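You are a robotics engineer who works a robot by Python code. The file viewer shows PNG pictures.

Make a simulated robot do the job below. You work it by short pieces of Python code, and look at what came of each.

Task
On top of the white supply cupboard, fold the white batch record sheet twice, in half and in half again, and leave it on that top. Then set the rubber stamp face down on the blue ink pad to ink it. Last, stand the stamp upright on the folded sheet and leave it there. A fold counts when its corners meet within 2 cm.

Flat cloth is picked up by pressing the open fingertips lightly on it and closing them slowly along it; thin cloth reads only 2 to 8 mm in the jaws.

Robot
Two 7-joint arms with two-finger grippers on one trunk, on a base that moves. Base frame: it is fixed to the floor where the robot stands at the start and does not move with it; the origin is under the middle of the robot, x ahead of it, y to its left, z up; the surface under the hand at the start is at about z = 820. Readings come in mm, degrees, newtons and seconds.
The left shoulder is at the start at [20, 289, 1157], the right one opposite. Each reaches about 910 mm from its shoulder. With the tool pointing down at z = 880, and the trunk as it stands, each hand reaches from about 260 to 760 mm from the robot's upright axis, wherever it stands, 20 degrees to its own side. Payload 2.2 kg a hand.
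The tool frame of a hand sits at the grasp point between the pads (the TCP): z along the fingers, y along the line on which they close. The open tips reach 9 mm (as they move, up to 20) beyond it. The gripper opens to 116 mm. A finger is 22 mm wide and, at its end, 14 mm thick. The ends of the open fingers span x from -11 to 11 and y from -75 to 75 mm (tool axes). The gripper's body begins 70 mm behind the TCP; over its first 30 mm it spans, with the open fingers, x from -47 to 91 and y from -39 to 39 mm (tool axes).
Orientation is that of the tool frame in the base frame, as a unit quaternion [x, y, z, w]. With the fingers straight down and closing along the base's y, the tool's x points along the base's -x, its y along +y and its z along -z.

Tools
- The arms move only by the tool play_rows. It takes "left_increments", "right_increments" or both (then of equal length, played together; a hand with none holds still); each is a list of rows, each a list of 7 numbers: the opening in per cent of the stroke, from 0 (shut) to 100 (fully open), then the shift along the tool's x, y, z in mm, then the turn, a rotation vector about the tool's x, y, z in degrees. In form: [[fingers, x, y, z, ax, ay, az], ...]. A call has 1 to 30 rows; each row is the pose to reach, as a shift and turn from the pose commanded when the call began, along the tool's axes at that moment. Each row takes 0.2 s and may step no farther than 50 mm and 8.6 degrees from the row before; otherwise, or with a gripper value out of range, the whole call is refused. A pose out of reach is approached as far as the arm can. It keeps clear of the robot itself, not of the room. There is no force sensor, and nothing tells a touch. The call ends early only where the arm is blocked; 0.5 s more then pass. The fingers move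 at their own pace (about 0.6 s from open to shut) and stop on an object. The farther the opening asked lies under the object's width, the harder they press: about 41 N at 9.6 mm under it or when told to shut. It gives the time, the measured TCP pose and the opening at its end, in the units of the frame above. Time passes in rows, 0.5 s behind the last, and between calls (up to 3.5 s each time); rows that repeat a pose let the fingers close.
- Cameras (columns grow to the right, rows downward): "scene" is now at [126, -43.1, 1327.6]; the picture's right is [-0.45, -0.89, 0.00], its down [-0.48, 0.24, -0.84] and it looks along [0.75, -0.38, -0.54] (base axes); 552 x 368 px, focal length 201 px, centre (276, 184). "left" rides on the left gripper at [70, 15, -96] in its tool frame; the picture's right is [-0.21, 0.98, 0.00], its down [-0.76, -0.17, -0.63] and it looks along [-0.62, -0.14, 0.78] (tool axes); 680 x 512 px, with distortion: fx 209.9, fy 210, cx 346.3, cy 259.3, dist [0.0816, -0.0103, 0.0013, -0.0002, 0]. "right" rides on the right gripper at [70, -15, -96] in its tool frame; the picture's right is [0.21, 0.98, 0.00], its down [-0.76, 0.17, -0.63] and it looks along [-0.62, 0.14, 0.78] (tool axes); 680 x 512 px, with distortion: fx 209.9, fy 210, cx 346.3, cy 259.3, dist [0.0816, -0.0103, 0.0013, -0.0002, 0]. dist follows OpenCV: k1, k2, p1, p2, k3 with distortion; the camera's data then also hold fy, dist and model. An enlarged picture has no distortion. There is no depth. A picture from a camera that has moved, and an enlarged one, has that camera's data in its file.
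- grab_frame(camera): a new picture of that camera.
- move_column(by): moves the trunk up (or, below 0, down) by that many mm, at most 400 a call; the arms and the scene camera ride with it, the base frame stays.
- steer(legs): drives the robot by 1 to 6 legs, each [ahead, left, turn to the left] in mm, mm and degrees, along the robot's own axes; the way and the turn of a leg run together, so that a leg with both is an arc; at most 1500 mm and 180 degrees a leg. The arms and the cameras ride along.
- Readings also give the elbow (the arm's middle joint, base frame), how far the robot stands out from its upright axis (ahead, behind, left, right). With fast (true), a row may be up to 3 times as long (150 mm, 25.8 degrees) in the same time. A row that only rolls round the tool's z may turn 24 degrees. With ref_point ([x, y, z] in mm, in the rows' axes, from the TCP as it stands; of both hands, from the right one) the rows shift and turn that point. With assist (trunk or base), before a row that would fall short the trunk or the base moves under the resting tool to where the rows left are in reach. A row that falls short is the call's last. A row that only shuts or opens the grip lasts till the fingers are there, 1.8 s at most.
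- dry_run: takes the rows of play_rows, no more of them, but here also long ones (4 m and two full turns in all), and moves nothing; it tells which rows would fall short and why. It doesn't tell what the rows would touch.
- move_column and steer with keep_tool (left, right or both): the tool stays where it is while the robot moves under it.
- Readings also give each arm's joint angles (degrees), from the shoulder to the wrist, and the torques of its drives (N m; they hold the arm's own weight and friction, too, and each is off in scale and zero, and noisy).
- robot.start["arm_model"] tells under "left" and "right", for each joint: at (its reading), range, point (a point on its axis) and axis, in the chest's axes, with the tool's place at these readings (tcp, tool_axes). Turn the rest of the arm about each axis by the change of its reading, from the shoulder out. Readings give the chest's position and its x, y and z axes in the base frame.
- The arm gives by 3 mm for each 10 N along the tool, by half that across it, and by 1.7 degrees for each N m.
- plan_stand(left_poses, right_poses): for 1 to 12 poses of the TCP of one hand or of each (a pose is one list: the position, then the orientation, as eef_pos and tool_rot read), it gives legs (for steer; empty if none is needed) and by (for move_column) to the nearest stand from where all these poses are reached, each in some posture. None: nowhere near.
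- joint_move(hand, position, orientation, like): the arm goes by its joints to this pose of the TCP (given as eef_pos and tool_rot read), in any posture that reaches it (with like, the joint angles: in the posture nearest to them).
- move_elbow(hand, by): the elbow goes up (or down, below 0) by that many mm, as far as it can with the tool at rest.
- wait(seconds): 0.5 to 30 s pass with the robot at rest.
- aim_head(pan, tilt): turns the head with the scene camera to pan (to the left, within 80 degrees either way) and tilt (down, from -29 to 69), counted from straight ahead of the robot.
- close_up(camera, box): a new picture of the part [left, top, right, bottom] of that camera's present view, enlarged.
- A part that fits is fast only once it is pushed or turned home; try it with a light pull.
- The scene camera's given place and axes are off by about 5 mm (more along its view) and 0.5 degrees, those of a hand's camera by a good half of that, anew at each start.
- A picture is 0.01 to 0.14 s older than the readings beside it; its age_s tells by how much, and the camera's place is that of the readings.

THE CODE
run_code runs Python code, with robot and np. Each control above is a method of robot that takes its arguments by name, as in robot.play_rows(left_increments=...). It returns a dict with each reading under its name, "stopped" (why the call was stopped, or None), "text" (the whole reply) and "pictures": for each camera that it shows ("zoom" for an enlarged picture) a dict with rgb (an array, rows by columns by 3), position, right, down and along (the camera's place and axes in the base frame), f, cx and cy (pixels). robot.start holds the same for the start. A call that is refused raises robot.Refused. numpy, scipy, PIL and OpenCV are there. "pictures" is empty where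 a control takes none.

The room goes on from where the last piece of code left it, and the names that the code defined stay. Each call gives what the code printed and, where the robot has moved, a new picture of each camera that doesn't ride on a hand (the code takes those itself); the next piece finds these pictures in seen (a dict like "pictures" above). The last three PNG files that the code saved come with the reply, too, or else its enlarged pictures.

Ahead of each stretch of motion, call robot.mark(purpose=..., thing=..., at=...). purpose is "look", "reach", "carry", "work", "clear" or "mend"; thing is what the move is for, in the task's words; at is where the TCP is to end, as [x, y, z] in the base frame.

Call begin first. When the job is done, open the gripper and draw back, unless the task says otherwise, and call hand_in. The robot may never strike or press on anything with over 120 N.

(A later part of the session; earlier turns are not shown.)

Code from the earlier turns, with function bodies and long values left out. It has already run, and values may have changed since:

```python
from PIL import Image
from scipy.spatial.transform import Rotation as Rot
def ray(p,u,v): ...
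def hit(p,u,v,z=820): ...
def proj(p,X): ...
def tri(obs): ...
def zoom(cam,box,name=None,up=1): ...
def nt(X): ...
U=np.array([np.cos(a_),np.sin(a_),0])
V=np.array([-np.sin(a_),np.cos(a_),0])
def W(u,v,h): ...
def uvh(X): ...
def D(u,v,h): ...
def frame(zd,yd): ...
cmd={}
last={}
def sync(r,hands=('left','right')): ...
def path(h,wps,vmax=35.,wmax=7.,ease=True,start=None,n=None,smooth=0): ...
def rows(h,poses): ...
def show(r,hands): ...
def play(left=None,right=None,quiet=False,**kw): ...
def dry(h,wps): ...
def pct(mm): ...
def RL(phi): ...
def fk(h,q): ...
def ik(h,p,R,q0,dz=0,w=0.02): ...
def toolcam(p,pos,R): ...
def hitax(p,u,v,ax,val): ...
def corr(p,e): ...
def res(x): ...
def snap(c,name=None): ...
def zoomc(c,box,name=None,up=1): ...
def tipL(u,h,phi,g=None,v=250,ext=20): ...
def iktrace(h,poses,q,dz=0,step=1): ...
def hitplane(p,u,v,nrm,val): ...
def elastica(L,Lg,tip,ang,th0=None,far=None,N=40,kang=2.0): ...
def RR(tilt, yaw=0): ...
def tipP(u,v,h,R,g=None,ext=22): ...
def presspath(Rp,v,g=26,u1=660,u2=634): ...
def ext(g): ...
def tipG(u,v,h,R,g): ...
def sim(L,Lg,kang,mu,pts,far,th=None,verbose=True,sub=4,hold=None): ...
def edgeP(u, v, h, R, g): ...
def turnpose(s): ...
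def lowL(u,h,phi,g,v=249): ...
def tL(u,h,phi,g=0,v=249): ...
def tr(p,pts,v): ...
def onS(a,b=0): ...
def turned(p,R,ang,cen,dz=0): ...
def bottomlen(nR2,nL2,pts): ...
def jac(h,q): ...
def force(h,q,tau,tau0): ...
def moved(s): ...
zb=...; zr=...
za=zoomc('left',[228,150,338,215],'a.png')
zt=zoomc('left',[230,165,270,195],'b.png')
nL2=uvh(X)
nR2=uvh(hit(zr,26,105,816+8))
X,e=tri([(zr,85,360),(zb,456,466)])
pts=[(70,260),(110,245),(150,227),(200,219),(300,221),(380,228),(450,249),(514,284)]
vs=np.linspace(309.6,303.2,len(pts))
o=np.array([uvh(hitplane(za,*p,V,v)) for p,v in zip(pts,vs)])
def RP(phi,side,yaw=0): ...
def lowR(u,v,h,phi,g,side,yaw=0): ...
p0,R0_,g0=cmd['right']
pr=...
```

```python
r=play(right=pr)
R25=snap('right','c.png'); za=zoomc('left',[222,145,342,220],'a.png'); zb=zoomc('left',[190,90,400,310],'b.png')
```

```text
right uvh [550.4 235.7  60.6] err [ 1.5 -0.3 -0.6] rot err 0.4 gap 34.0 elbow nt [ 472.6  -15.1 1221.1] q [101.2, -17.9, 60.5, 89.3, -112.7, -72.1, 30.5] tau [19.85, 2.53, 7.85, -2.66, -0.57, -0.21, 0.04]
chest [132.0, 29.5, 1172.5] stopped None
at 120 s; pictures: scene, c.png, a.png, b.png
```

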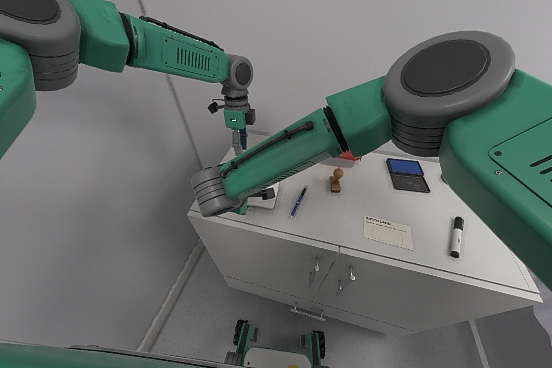

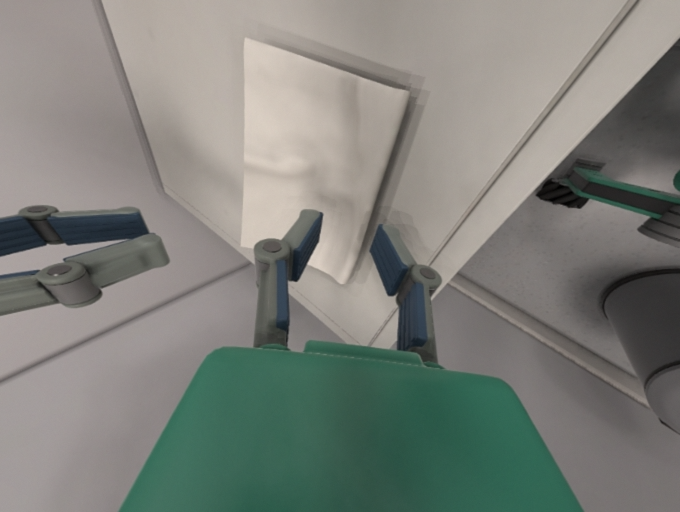

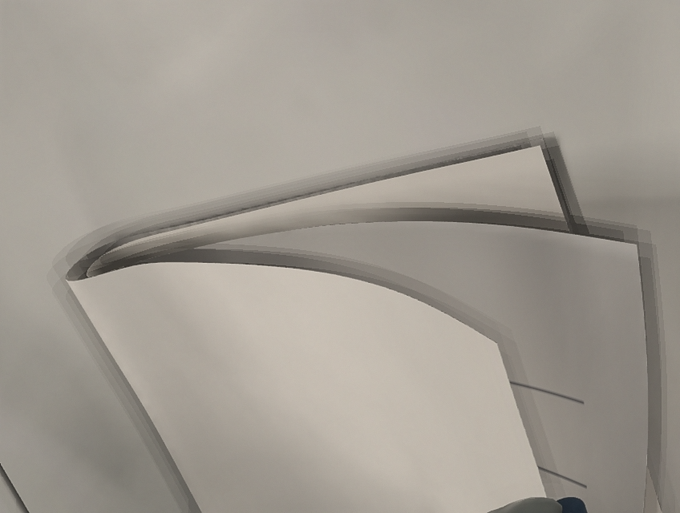

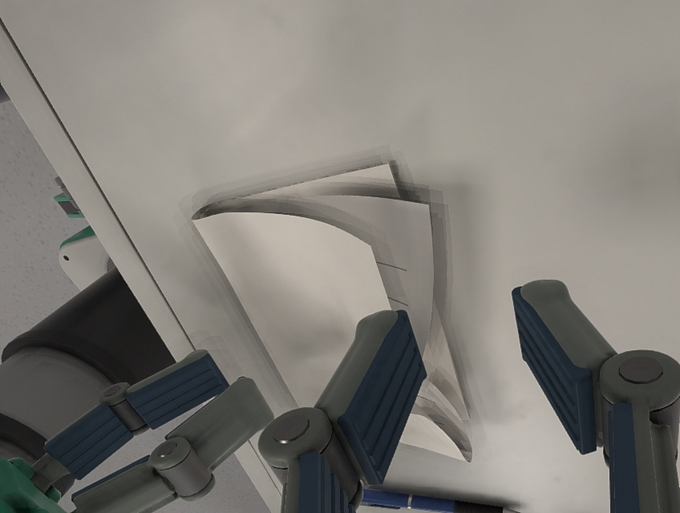

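```python
zr=zoomc('right',[225,20,435,130],'a.png'); zr2=zoomc('right',[230,190,400,300],'b.png')
for n_,a,b in (('L4 left',(242,246),(371,244)),('top right',(245,38),(470,462)),('nose L',(343,284),(193,217))):
    X,e=tri([(R25,*a),(zb,*b)]); print(n_,uvh(X),e)
print('nose R',[uvh(hit(R25,409,91,816+h)) for h in (7,11)])
print('nose line',[uvh(hit(R25,*uv,816+9)) for uv in [(395,135),(380,185),(365,235)]])
print('L3 left',[uvh(hit(zb,429,204,816+h)) for h in (10,20,30)],'L1',uvh(hit(zb,393,160,816+3)),'L2',uvh(hit(zb,387,164,816+6)),'bottom R',uvh(hit(zb,470,421,816+5)))
zt=zoomc('left',[228,168,268,198],'c.png')
```

```text
L4 left [659.2 299.5  55.2] [0.1, 0.1]
top right [663.8 161.3  34.2] [0.2, 0.2]
nose L [566.6 308.3  15.9] [0.1, 0.1]
nose R [array([566.8, 161.9,   7. ]), array([565.2, 162. ,  11. ])]
nose line [array([565.8, 181.9,   9. ]), array([564.9, 211.5,   9. ]), array([563.7, 252.5,   9. ])]
L3 left [array([670.8, 294.2,  10. ]), array([673.5, 297.6,  20. ]), array([676.3, 301. ,  30. ])] L1 [658.6 312.    3. ] L2 [656.7 311.7   6. ] bottom R [660.9 164.2   5. ]
at 120 s; pictures: a.png, b.png, c.png
```

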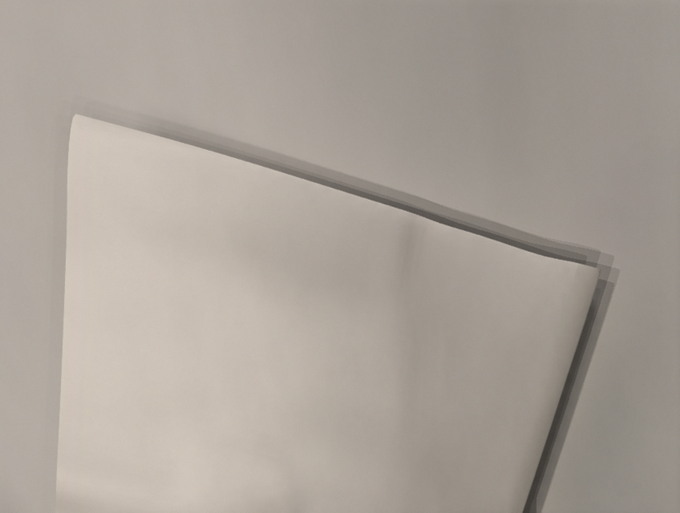

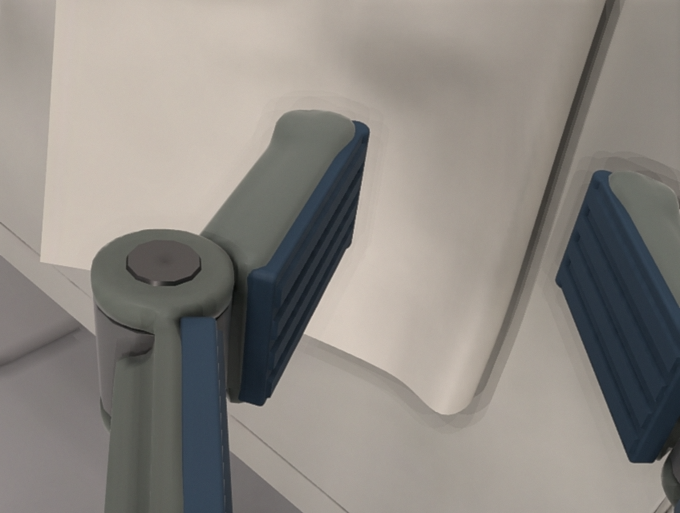

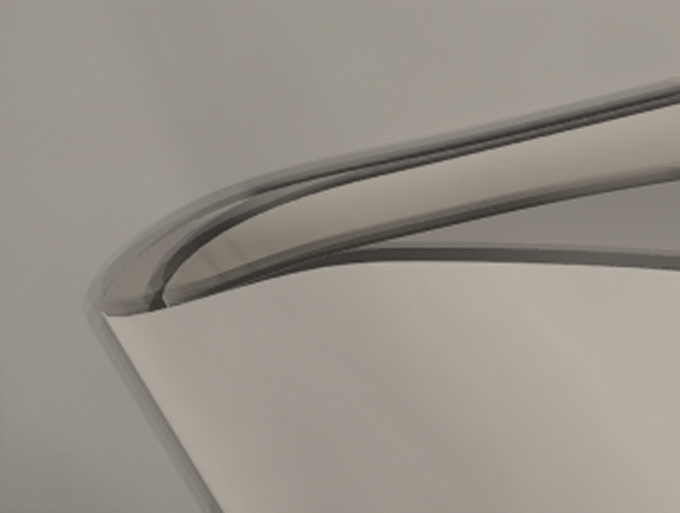

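```python
pr=path('right',[lowR(556,236,16,55,26,-1,1),lowR(561,236,7.5,55,25,-1,1)],n=4)
pr+=[lowR(561.5,236,7.5,55,20,-1,1),lowR(562,236,7.5,55,14,-1,1),lowR(563,236,8,55,8,-1,1),lowR(564,236,8.5,55,3,-1,1),lowR(564.5,236,9,55,0,-1,1)]
pr+=[pr[-1]]*2
r=play(right=pr)
R26=snap('right'); zr=zoomc('right',[220,0,460,300],'c.png'); za=zoomc('left',[222,145,342,220],'a.png'); zb=zoomc('left',[190,90,400,310],'b.png')
```

```text
right uvh [554.7 237.3  26.5] err [-0.1  1.4  3.7] rot err 0.4 gap 1.5 elbow nt [ 476.2  -20.5 1190.3] q [96.6, -17.9, 58.7, 87.0, -117.2, -71.3, 30.4] tau [17.76, 1.79, 6.58, -1.56, -0.21, 0.11, 0.06]
chest [130.1, 28.6, 1167.8] stopped None
at 127 s; pictures: scene, c.png, a.png, b.png
```

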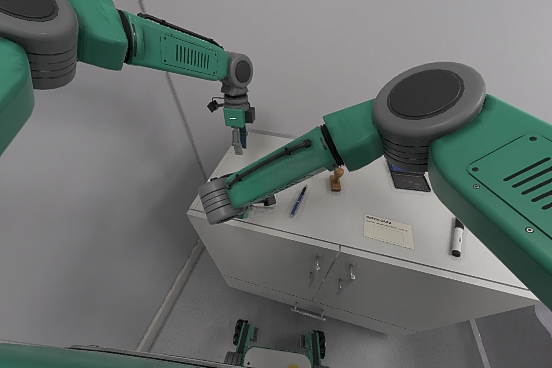

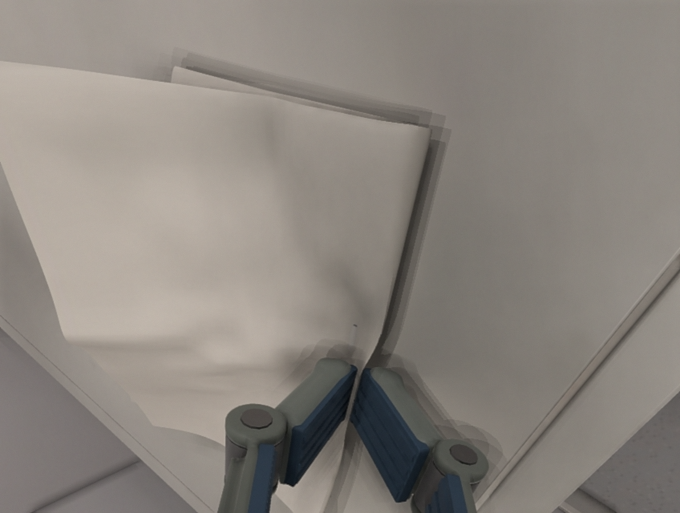

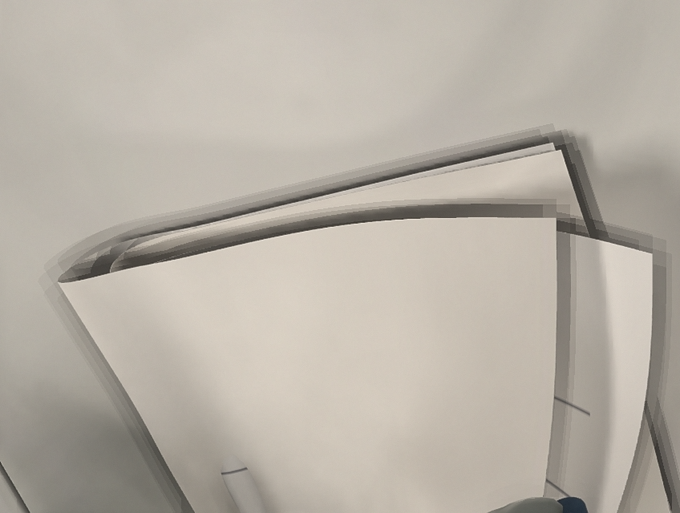

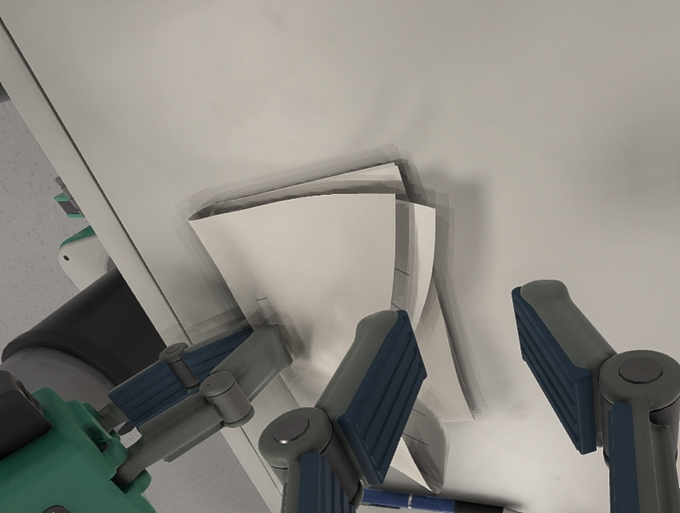

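```python
Image.fromarray(R26['rgb']).save('a.png')
X,e=tri([(zr,173,67),(zb,472,419)]); bR=uvh(X); print('bottom R',bR,e)
print('nose R',[uvh(hit(zr,428,127,816+h)) for h in (7,11,15)])
print('nose L',[uvh(hit(zb,189,220,816+h)) for h in (10,16,20)],'L1',uvh(hit(zb,394,158,816+3)),'L2',uvh(hit(zb,397,164,816+7)))
X,e=tri([(zr,152,426),(zb,394,194)]); print('L4 left',uvh(X),e)
zc=zoomc('right',[310,195,375,260],'b.png')
```

```text
bottom R [662.9 165.9   6.5] [0.9, 0.9]
nose R [array([567.9, 161.9,   7. ]), array([565.9, 162. ,  11. ]), array([563.9, 162.1,  15. ])]
nose L [array([558.8, 305.7,  10. ]), array([563.7, 307.4,  16. ]), array([566.9, 308.5,  20. ])] L1 [659.1 312.6   3. ] L2 [660.9 311.1   7. ]
L4 left [663.2 306.2  28.1] [0.1, 0.1]
at 127 s; pictures: a.png, b.png
```

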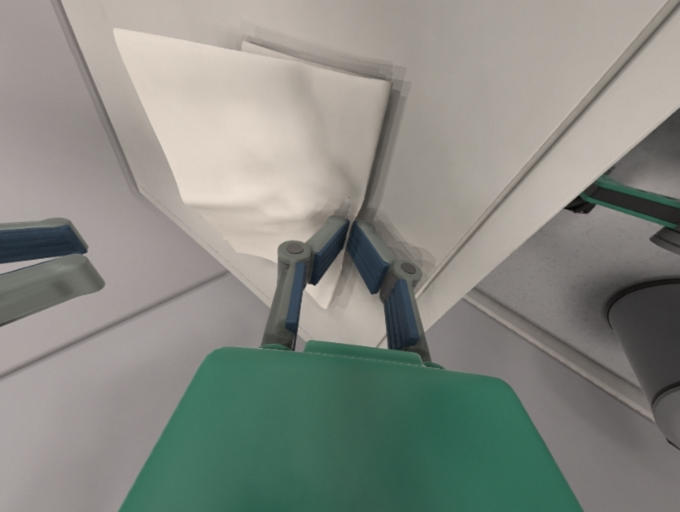

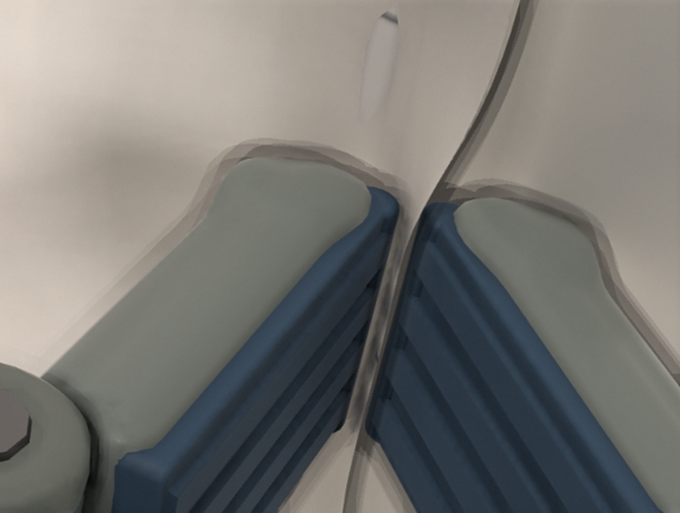

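```python
def RLv(phi,yaw=0):  # left tool closing along v, camera on the far side
    f=np.radians(phi); return Rot.from_rotvec([0,0,np.radians(yaw)])*frame(D(np.cos(f),0,-np.sin(f)),-V)
Rl=RLv(97,1); print(Rl.apply([1,0,0])@U)
pl=path('left',[tipG(650,245,85,RLv(97,25),70),tipG(628,237,58,Rl,72)],vmax=20,wmax=8,smooth=1)
pl+=path('left',[tipG(633,237,30,Rl,72),tipG(638,237,4.5,Rl,72)],start=pl[-1],n=6)
d=robot.dry_run(left_increments=rows('left',pl))['text']; print(len(pl),d)
if 'every row' in d:
    robot.mark(purpose='work',thing='batch record sheet',at=[float(x) for x in pl[-1][0]])
    r=play(left=pl)
    L27=snap('left','a.png'); R27=snap('right','b.png')
```

```text
0.9923949820549218
19 every row is in reach
left uvh [638.7 234.5  23.8] err [-1.4 -2.5  2.1] rot err 0.3 gap 82.1 elbow nt [ 422.8  479.9 1214.6] q [100.0, 12.9, 52.2, 78.0, -64.2, -62.5, -130.2] tau [27.42, 0.33, 2.78, -3.33, -0.14, 0.72, -0.25]
chest [128.8, 28.7, 1170.7] stopped None
at 131 s; pictures: scene, a.png, b.png
```

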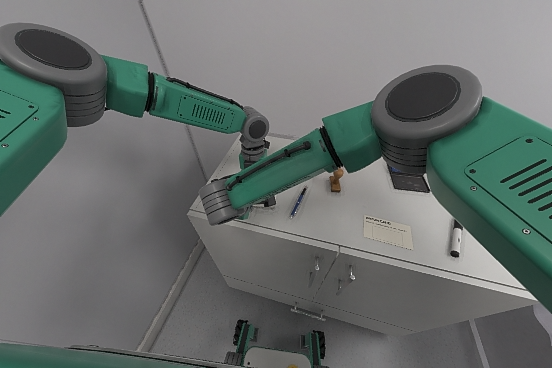

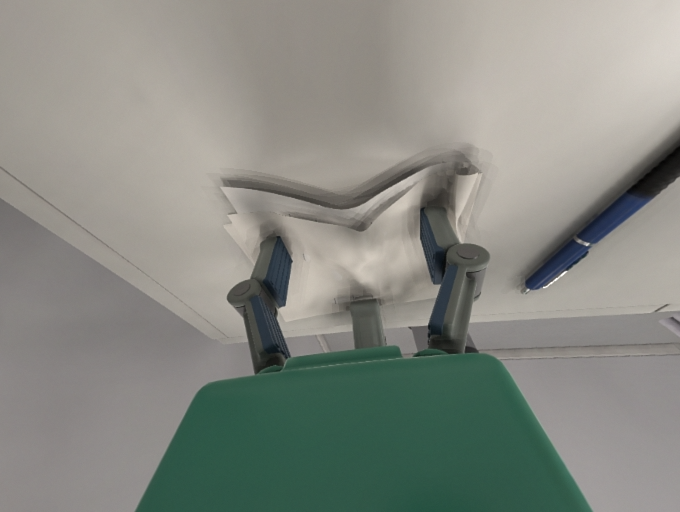

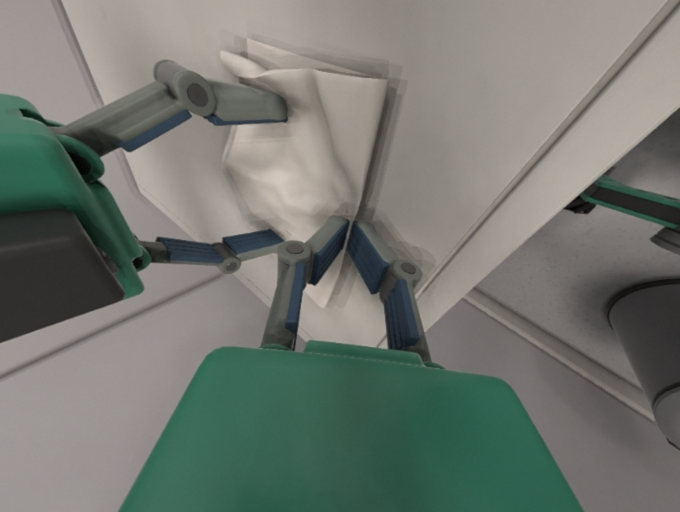

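```python
za=zoomc('left',[205,130,505,340],'a.png'); zb=zoomc('right',[195,25,415,245],'b.png'); zc=zoomc('left',[400,135,500,215],'c.png')
for n_,a,b in (('ridge L4',(360,231),(223,160)),('top right',(480,173),(221,52))):
    X,e=tri([(L27,*a),(R27,*b)]); print(n_,uvh(X),e)
print([uvh(hit(L27,*uv,816+h)) for uv,h in [((222,186),10),((227,214),12),((223,227),12)]])
```

```text
ridge L4 [660.7 226.2  29.8] [2.2, 2.2]
top right [669.1 172.   16.4] [0.2, 0.2]
[array([685.2, 290.4,  10. ]), array([671.6, 296.1,  12. ]), array([664.5, 303.1,  12. ])]
at 131 s; pictures: a.png, b.png, c.png
```

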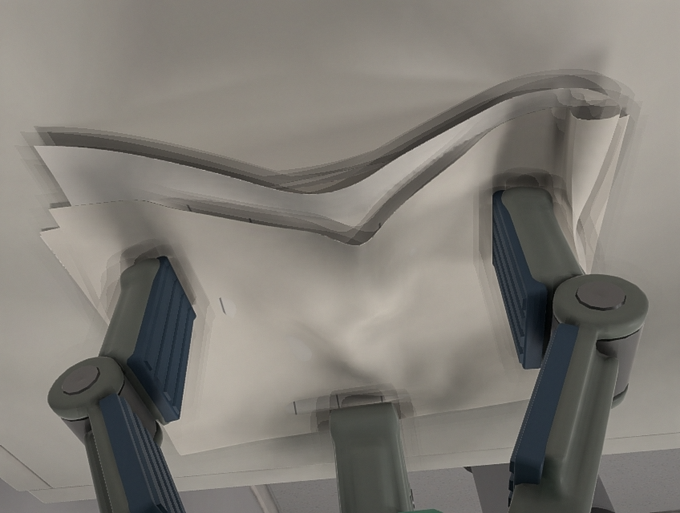

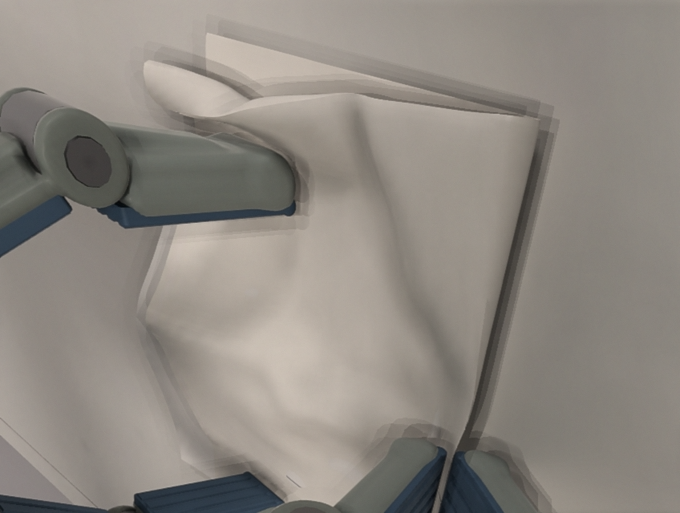

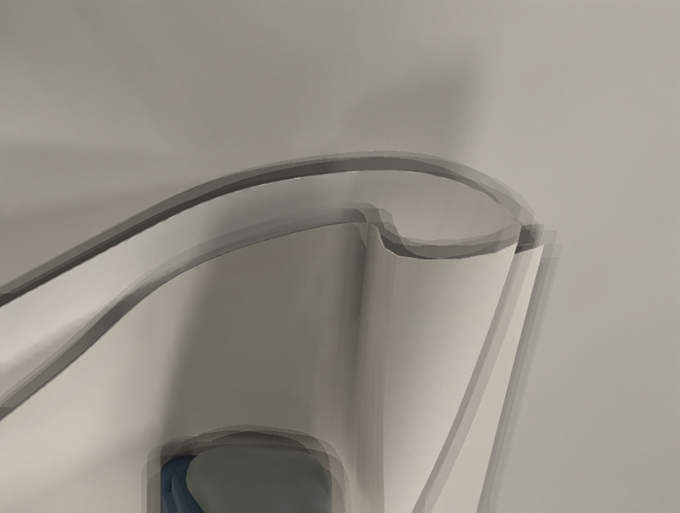

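```python
pr=[lowR(563,236,10,55,8,-1,1),lowR(560,236,12,55,14,-1,1),lowR(552,236,24,55,16,-1,1)]
Ri=RR(30,1)
pr+=path('right',[edgeP(540,236,42,Ri,12)],start=pr[-1],wmax=8.2)
pl=[cmd['left']]*3+[tipG(638,237,4.8,Rl,g) for g in (76,81,86,91,96,100)]
N=len(pr)
d=robot.dry_run(left_increments=rows('left',pl+[pl[-1]]*(N-len(pl))),right_increments=rows('right',pr))['text']; print(N,d)
if 'every row' in d:
    r=play(left=pl,right=pr)
    L28=snap('left'); R28=snap('right')
    za=zoomc('left',[185,130,525,350],'a.png'); zr=zoomc('right',[200,160,490,340],'b.png')
```

```text
16 every row is in reach
left uvh [638.7 234.9  15. ] err [-0.6 -2.2 -0.1] rot err 0.6 gap 114.7 elbow nt [ 421.8  483.  1209.6] q [98.7, 13.2, 52.8, 77.8, -65.6, -62.1, -129.9] tau [25.26, 0.4, 2.96, -2.43, -0.08, 0.24, -0.36]
right uvh [541.4 235.8  63.8] err [ 1.2 -0.2  0.1] rot err 0.3 gap 12.3 elbow nt [ 496.1  -52.6 1148.3] q [87.1, -11.0, 74.9, 89.6, -122.2, -84.8, 109.8] tau [20.51, -0.87, 9.78, -0.03, -0.53, 0.03, 0.02]
chest [130.1, 27.5, 1173.1] stopped None
at 135 s; pictures: scene, a.png, b.png
```

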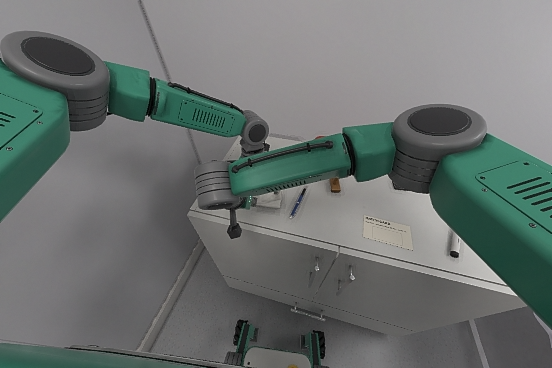

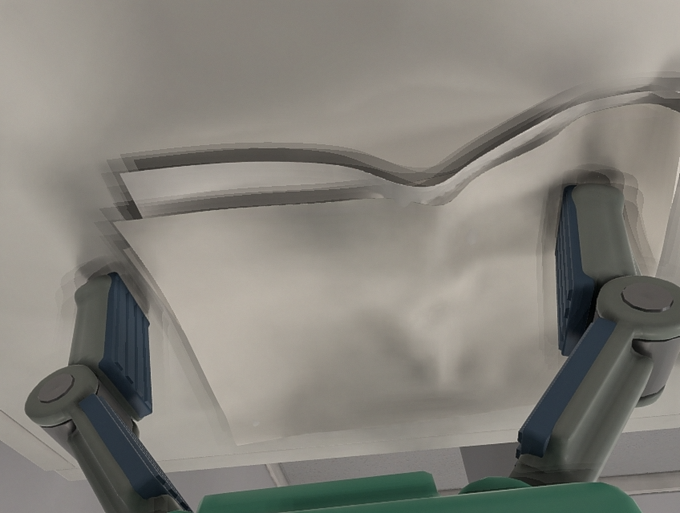

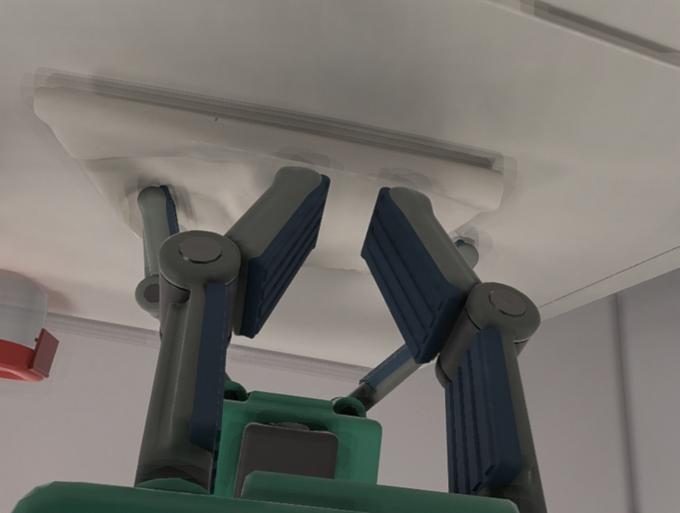

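```python
Image.fromarray(L28['rgb']).save('a.png')
zb=zoomc('left',[440,130,580,300],'b.png'); zc=zoomc('left',[215,175,305,260],'c.png')
print('nose',[uvh(hit(zr,*uv,816+9)) for uv in [(35,90),(215,122),(350,145),(503,175)]])
X,e=tri([(zr,503,180),(za,233,445)]); print('nose L',uvh(X),e)
for n_,uv in (('L3',(119,172)),('L4',(114,221))): print(n_,[uvh(hit(za,*uv,816+h)) for h in (8,16,24)])
```

```text
nose [array([578. , 137.4,   9. ]), array([574.1, 193.2,   9. ]), array([570.4, 237.1,   9. ]), array([568.2, 290.3,   9. ])]
nose L [561.8 289.4  17.6] [3.2, 3.2]
L3 [array([679.1, 279.5,   8. ]), array([682.9, 274.8,  16. ]), array([686.7, 270.2,  24. ])]
L4 [array([666.7, 287.9,   8. ]), array([671.5, 282.5,  16. ]), array([676.4, 277.2,  24. ])]
at 135 s; pictures: a.png, b.png, c.png
```

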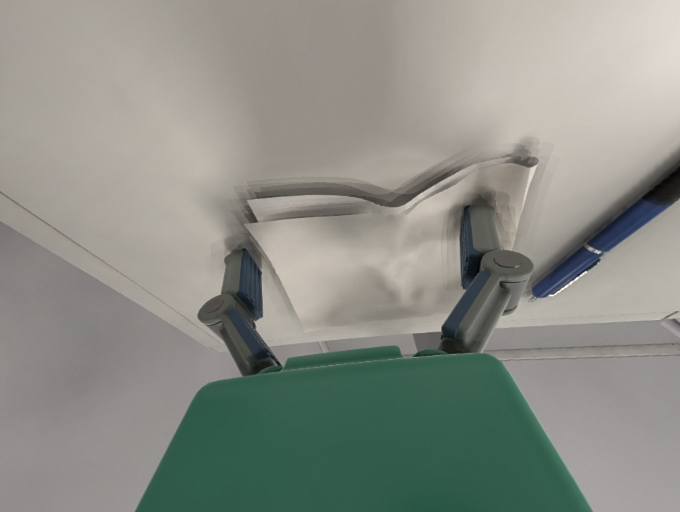

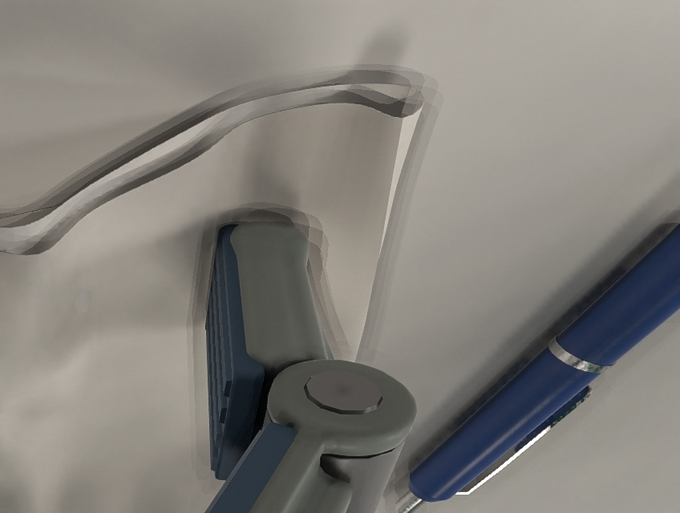

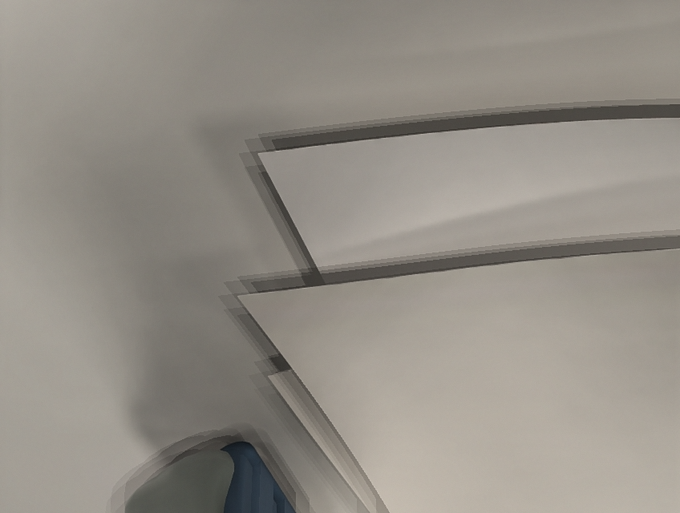

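```python
print('bottom L',[uvh(hit(zc,270,377,816+h)) for h in (3,6,9)])
print('right corner',[uvh(hit(zb,424,100,816+h)) for h in (4,8,12)])
print('L3',[uvh(hit(zc,258,153,816+h)) for h in (6,10,14)],'L4',[uvh(hit(zc,237,295,816+h)) for h in (8,12,16,20)])
zs=zoomc('scene',[240,178,300,218],'a.png',2)
zr2=zoomc('right',[205,180,330,280],'b.png'); zr3=zoomc('right',[380,205,460,275],'c.png')
print('ridge',[uvh(hit(za,425,205,816+h)) for h in (15,20,25)])
```

```text
bottom L [array([653.9, 293.8,   3. ]), array([656. , 291.7,   6. ]), array([658.1, 289.6,   9. ])]
right corner [array([666. , 146.6,   4. ]), array([668.4, 149.9,   8. ]), array([670.7, 153.1,  12. ])]
L3 [array([677.8, 280.7,   6. ]), array([679.7, 278.4,  10. ]), array([681.6, 276. ,  14. ])] L4 [array([666.5, 288.4,   8. ]), array([668.9, 285.7,  12. ]), array([671.4, 283. ,  16. ]), array([673.8, 280.3,  20. ])]
ridge [array([659.6, 210.7,  15. ]), array([663.2, 211.6,  20. ]), array([666.9, 212.5,  25. ])]
at 135 s; pictures: a.png, b.png, c.png
```

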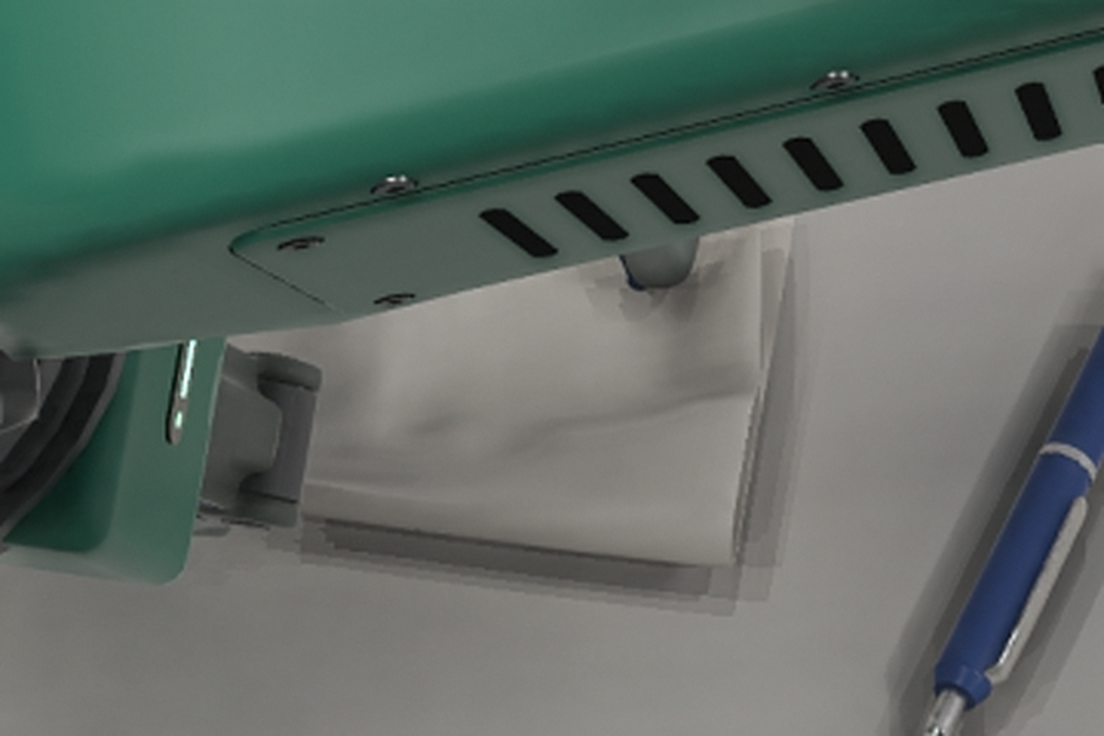

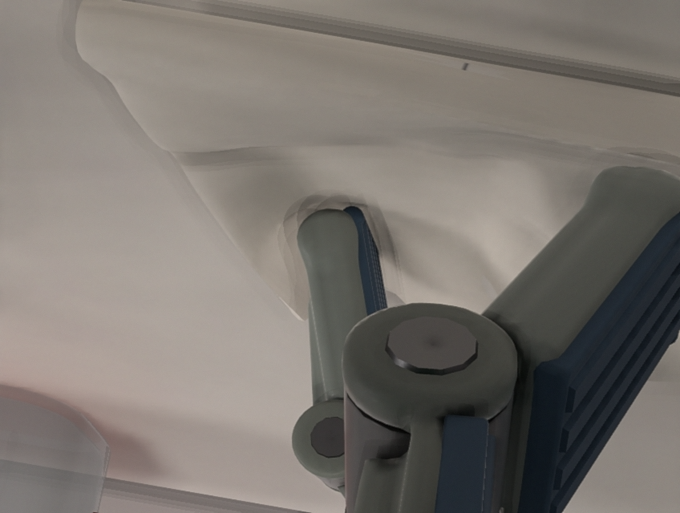

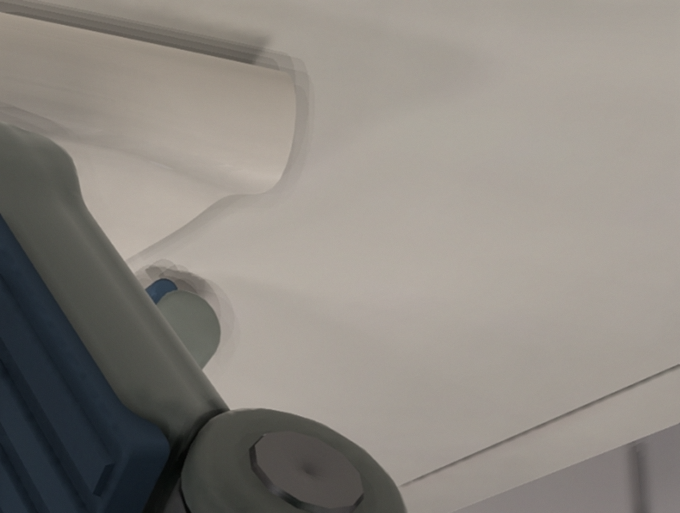

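```python
Rl2=RLv(91,4.5)
p0=cmd['left'][0]
pl=path('left',[(p0+D(-2,0,14),None,100),(p0+D(-8,-2,32),None,92)],n=3,ease=False)
pl+=path('left',[tipG(600,222,52,RLv(94,3),66),tipG(572,214,34,Rl2,58)],start=pl[-1],n=7)
pr=path('right',[edgeP(515,160,60,RR(30,25),12),edgeP(520,95,60,RR(30,48),12)],n=9,smooth=1)
d=robot.dry_run(left_increments=rows('left',pl),right_increments=rows('right',pr+[pr[-1]]))['text']; print(d)
if 'every row' in d:
    robot.mark(purpose='mend',thing='batch record sheet',at=[float(x) for x in tipG(556,214,4,Rl2,58)[0]])
    r=play(left=pl,right=pr)
    L29=snap('left','a.png'); R29=snap('right','b.png'); zs=zoomc('scene',[225,165,300,220],'c.png',2)
```

```text
every row is in reach
left uvh [574.2 211.1  53.3] err [ 1.9 -2.9 -0. ] rot err 0.3 gap 65.9 elbow nt [ 409.   489.3 1272. ] q [109.2, 14.8, 49.6, 99.6, -72.9, -53.7, -107.6] tau [25.52, 0.11, 4.28, -3.29, 0.15, -0.08, -0.32]
right uvh [520.1  95.7  80.7] err [-0.   0.5 -1. ] rot err 0.2 gap 12.3 elbow nt [ 522.9 -258.1 1199.8] q [96.2, 21.4, 67.4, 123.1, -127.2, -56.9, 72.3] tau [19.09, 0.48, 9.04, 0.39, -0.62, 0.35, 0.17]
chest [129.9, 28.0, 1172.1] stopped None
at 139 s; pictures: scene, a.png, b.png, c.png
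```

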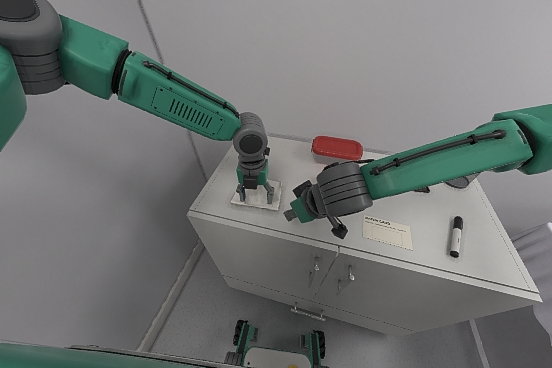

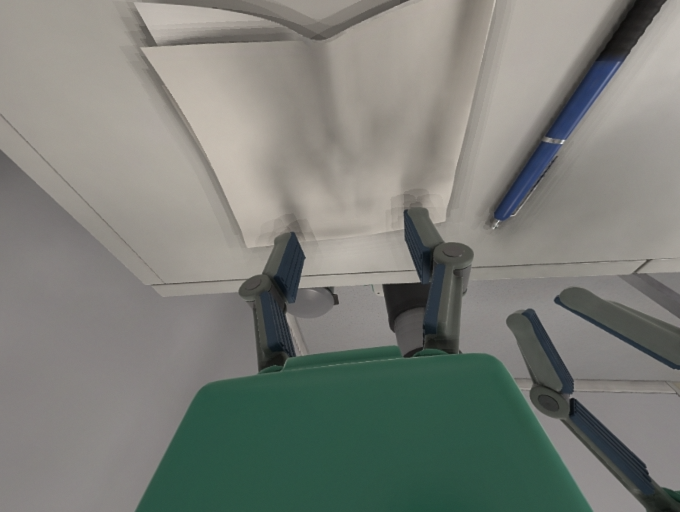

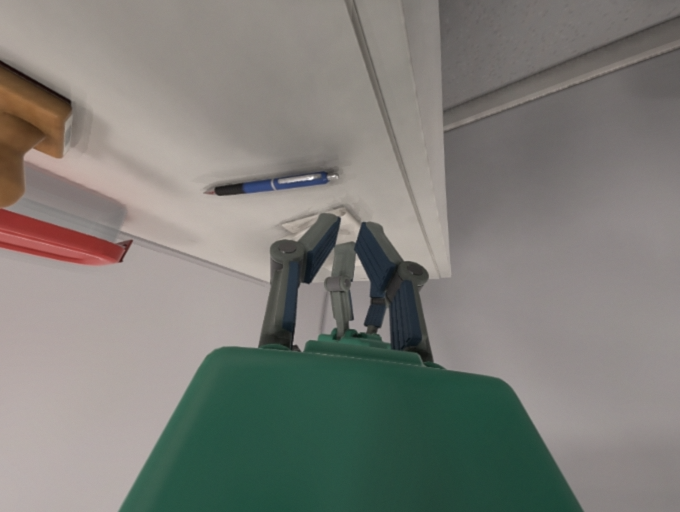

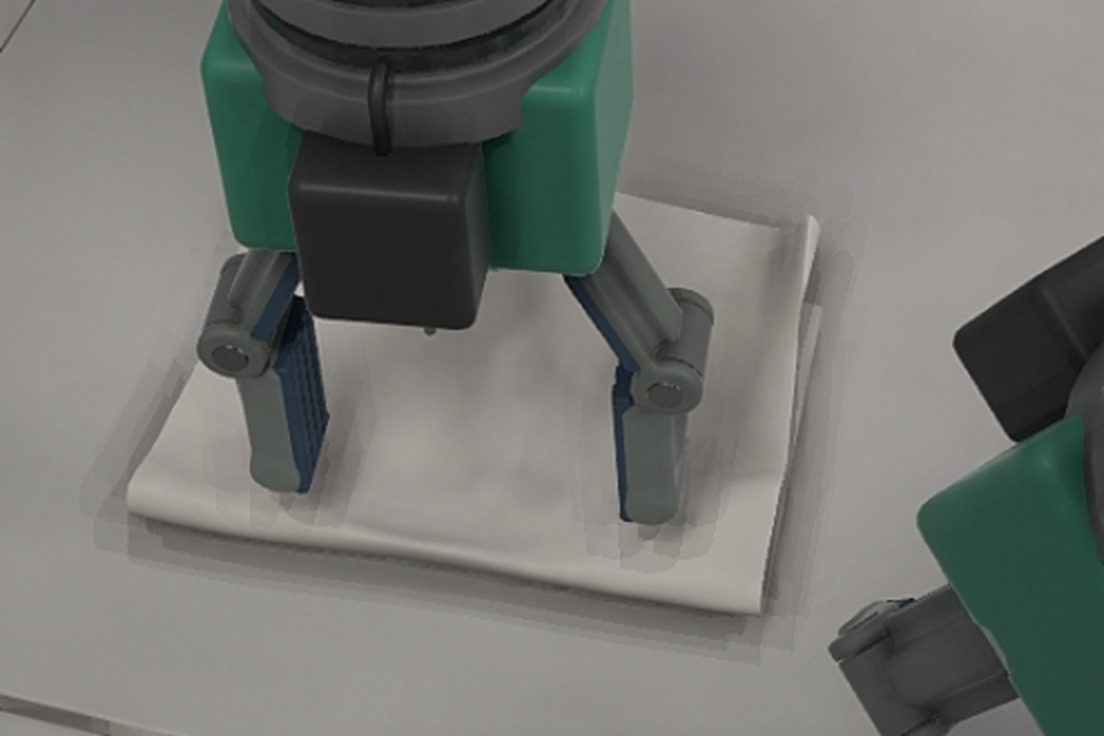

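```python
X,e=tri([(L29,246.5,248),(zs,128/2,492/2)]); aL=uvh(X); print('apex L',aL,e)
X,e=tri([(L29,447,221.5),(zs,763/2,603/2)]); aR=uvh(X); print('apex R',aR,e)
X,e=tri([(L29,350,237),(zs,440/2,545/2)]); print('apex mid',uvh(X),e)
print('bottom R',uvh(hit(zs,822/2,306/2,816+5)))
zr=zoomc('right',[272,190,372,260],'a.png'); zl_=zoomc('left',[120,0,520,270],'b.png')
```

```text
apex L [562.  292.5  16.4] [0.5, 0.5]
apex R [561.9 144.6  12.8] [0.4, 0.4]
apex mid [560.8 216.1  16.6] [2.2, 2.2]
bottom R [656.7 147.6   5. ]
at 139 s; pictures: a.png, b.png
```

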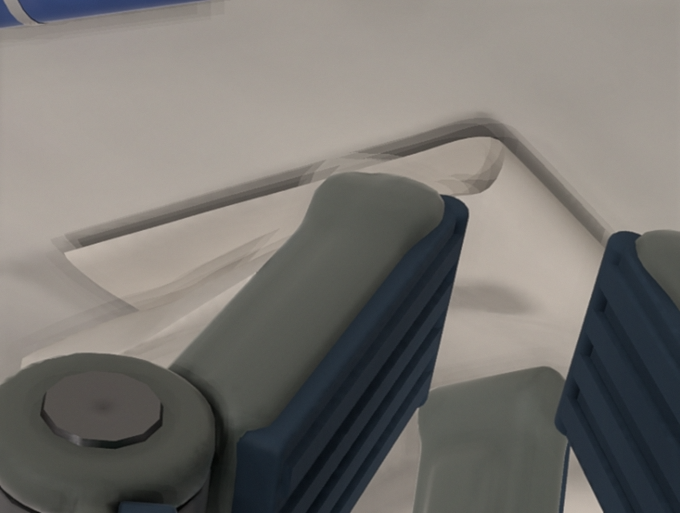

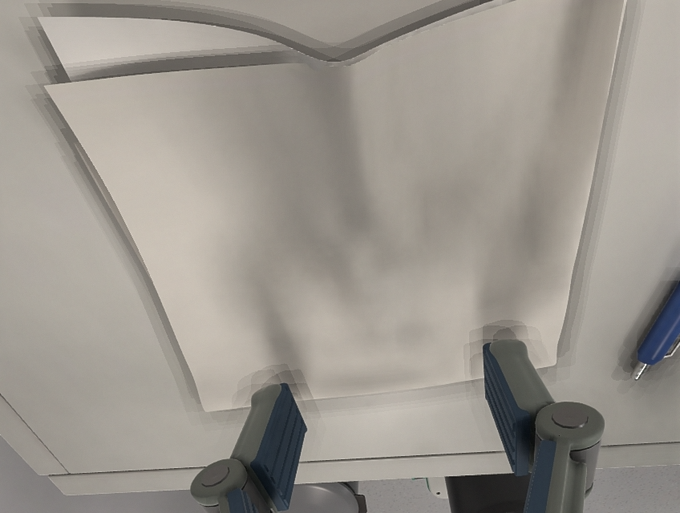

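```python
Rl2=RLv(90,0)
pl=path('left',[tipG(570,221,21,Rl2,58)],n=2)
pl+=[tipG(u,221,h,Rl2,58) for u,h in [(568,17.5),(565.5,15),(562.5,12.5),(559.5,9.5),(557.5,6),(556.5,3),(556.5,1.5),(556.5,1.5)]]
r=play(left=pl)
print('left',force('left',r['left_joint angles'],r['left_joint torques'],np.array([25.52,0.11,4.28,-3.29,0.15,-0.08,-0.32])))
L30=snap('left','a.png'); zr=zoomc('right',[272,190,392,280],'b.png'); zs=zoomc('scene',[225,165,300,220],'c.png',2)
```

```text
left uvh [557.3 217.6  24.2] err [ 0.8 -3.4  3.4] rot err 0.5 gap 66.2 elbow nt [ 408.4  488.6 1264.7] q [108.0, 14.7, 46.6, 102.7, -78.1, -49.2, -107.3] tau [20.24, -0.16, 1.43, 0.03, 0.21, -0.01, -0.21]
chest [128.8, 26.2, 1170.9] stopped None
left [ 2.   0.7 11.3]
at 141 s; pictures: scene, a.png, b.png, c.png
```

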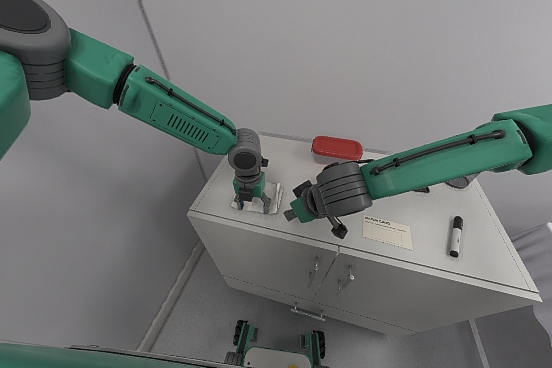

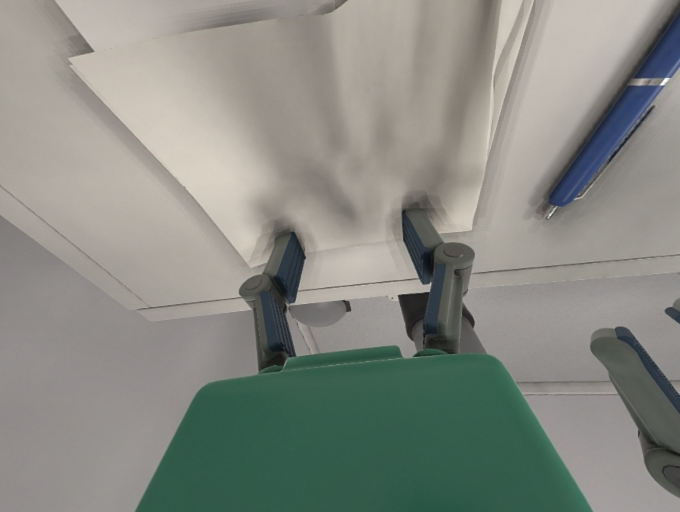

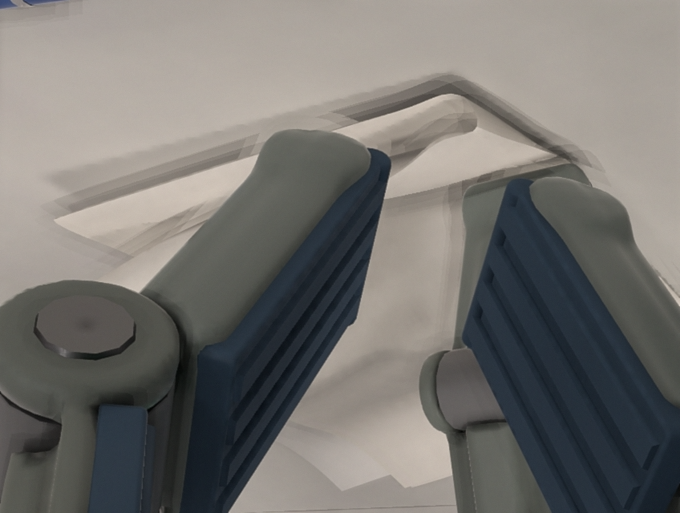

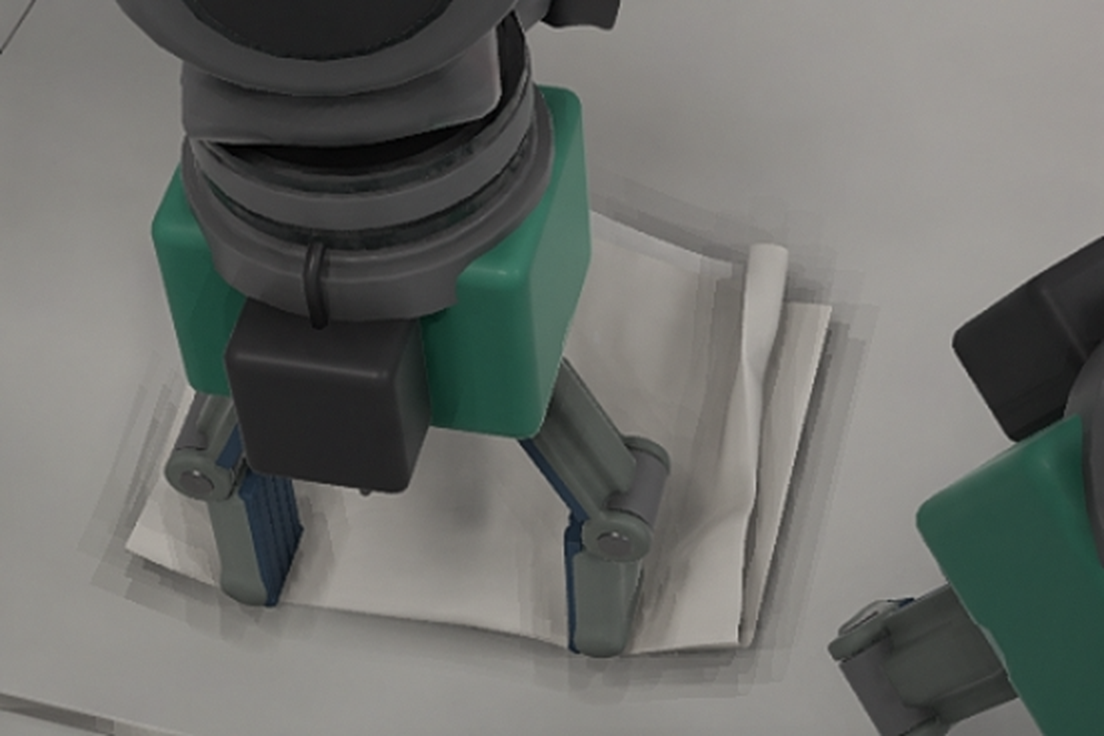

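```python
X,e=tri([(zs,831/2,305/2),(zr,54,220)]); print('bottom R',uvh(X),e)
X,e=tri([(zs,745/2,640/2),(L30,473,230)]); print('nose R',uvh(X),e)
X,e=tri([(zs,126/2,548/2),(L30,250,266)]); print('nose L',uvh(X),e)
print('L4',[uvh(hit(L30,69,58,816+h)) for h in (8,14,20)],'L1/2',[uvh(hit(L30,71,67,816+h)) for h in (4,8)])
X,e=tri([(zr,409,488),(L30,69,58)]); print('L4',uvh(X),e)
print('L3',[uvh(hitplane(zr,345,490,V,v)) for v in (275,282,289)])
print('top R',[uvh(hit(zs,785/2,247/2,816+h)) for h in (10,18,26)])
zr2=zoomc('right',[255,200,345,300],'a.png'); zc=zoomc('left',[30,0,150,90],'b.png'); zd=zoomc('left',[400,0,600,250],'c.png')
```

```text
bottom R [649.2 144.5  13.7] [0.5, 0.5]
nose R [550.9 147.7  12.3] [0.9, 0.9]
nose L [551.  290.1   9.6] [0.3, 0.3]
L4 [array([653.7, 303. ,   8. ]), array([652.5, 297.8,  14. ]), array([651.2, 292.7,  20. ])] L1/2 [array([652.4, 308.2,   4. ]), array([651.7, 304.7,   8. ])]
L4 [649.3 288.   26.5] [0.9, 0.9]
L3 [array([662. , 275. ,  30.8]), array([667.2, 282. ,  28.2]), array([672.5, 289. ,  25.7])]
top R [array([669.7, 159.1,  10. ]), array([662.6, 158. ,  18. ]), array([655.4, 156.8,  26. ])]
at 141 s; pictures: a.png, b.png, c.png
```

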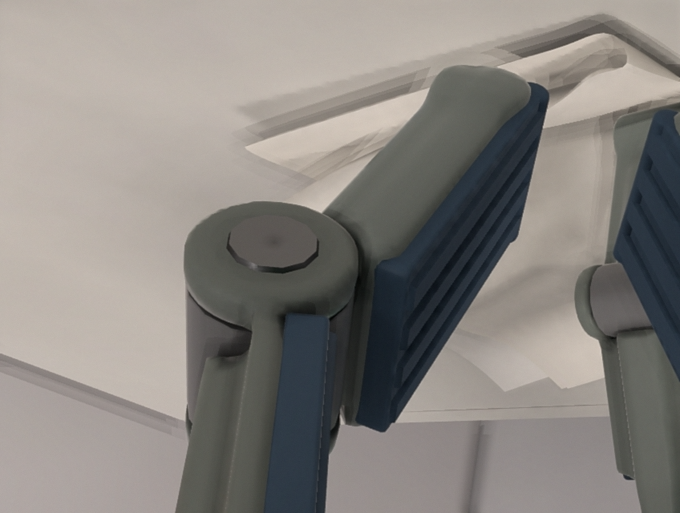

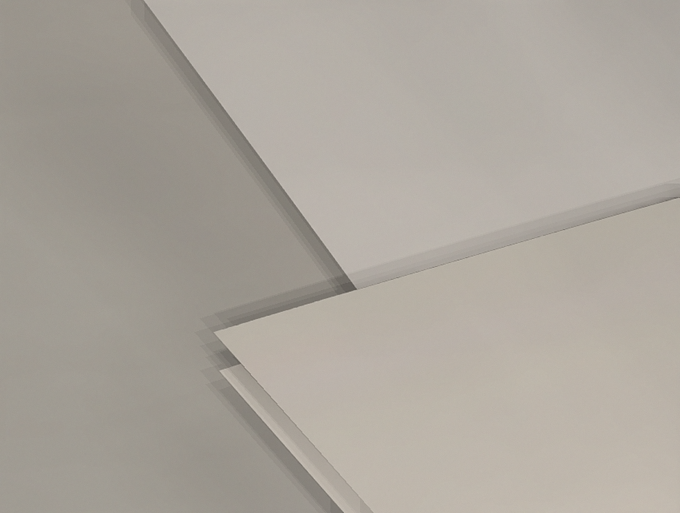

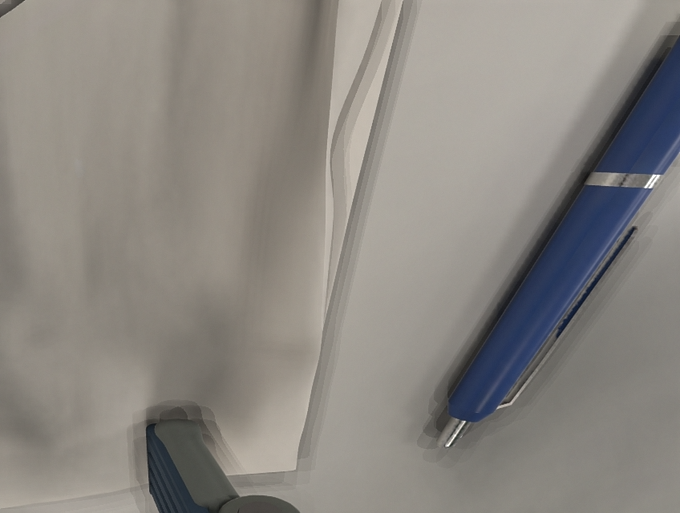

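```python
def edgehit(p1,a,b,p2,c):
    o,d1=ray(p1,*a); _,d2=ray(p1,*b); n_=np.cross(d1,d2); return uvh(hitplane(p2,*c,n_,o@n_))
print('L3 corner',edgehit(zc,(145,1),(357,289),zr2,(503,390)),'L4 check',edgehit(zc,(214,331),(372,511),zr2,(562,389)))
ze=zoomc('left',[160,160,300,290],'a.png'); zs2_=zoomc('scene',[226,186,252,212],'b.png',2)
```

```text
L3 corner [665.9 277.7  29.4] L4 check [648.6 286.5  27.5]
at 141 s; pictures: a.png, b.png
```

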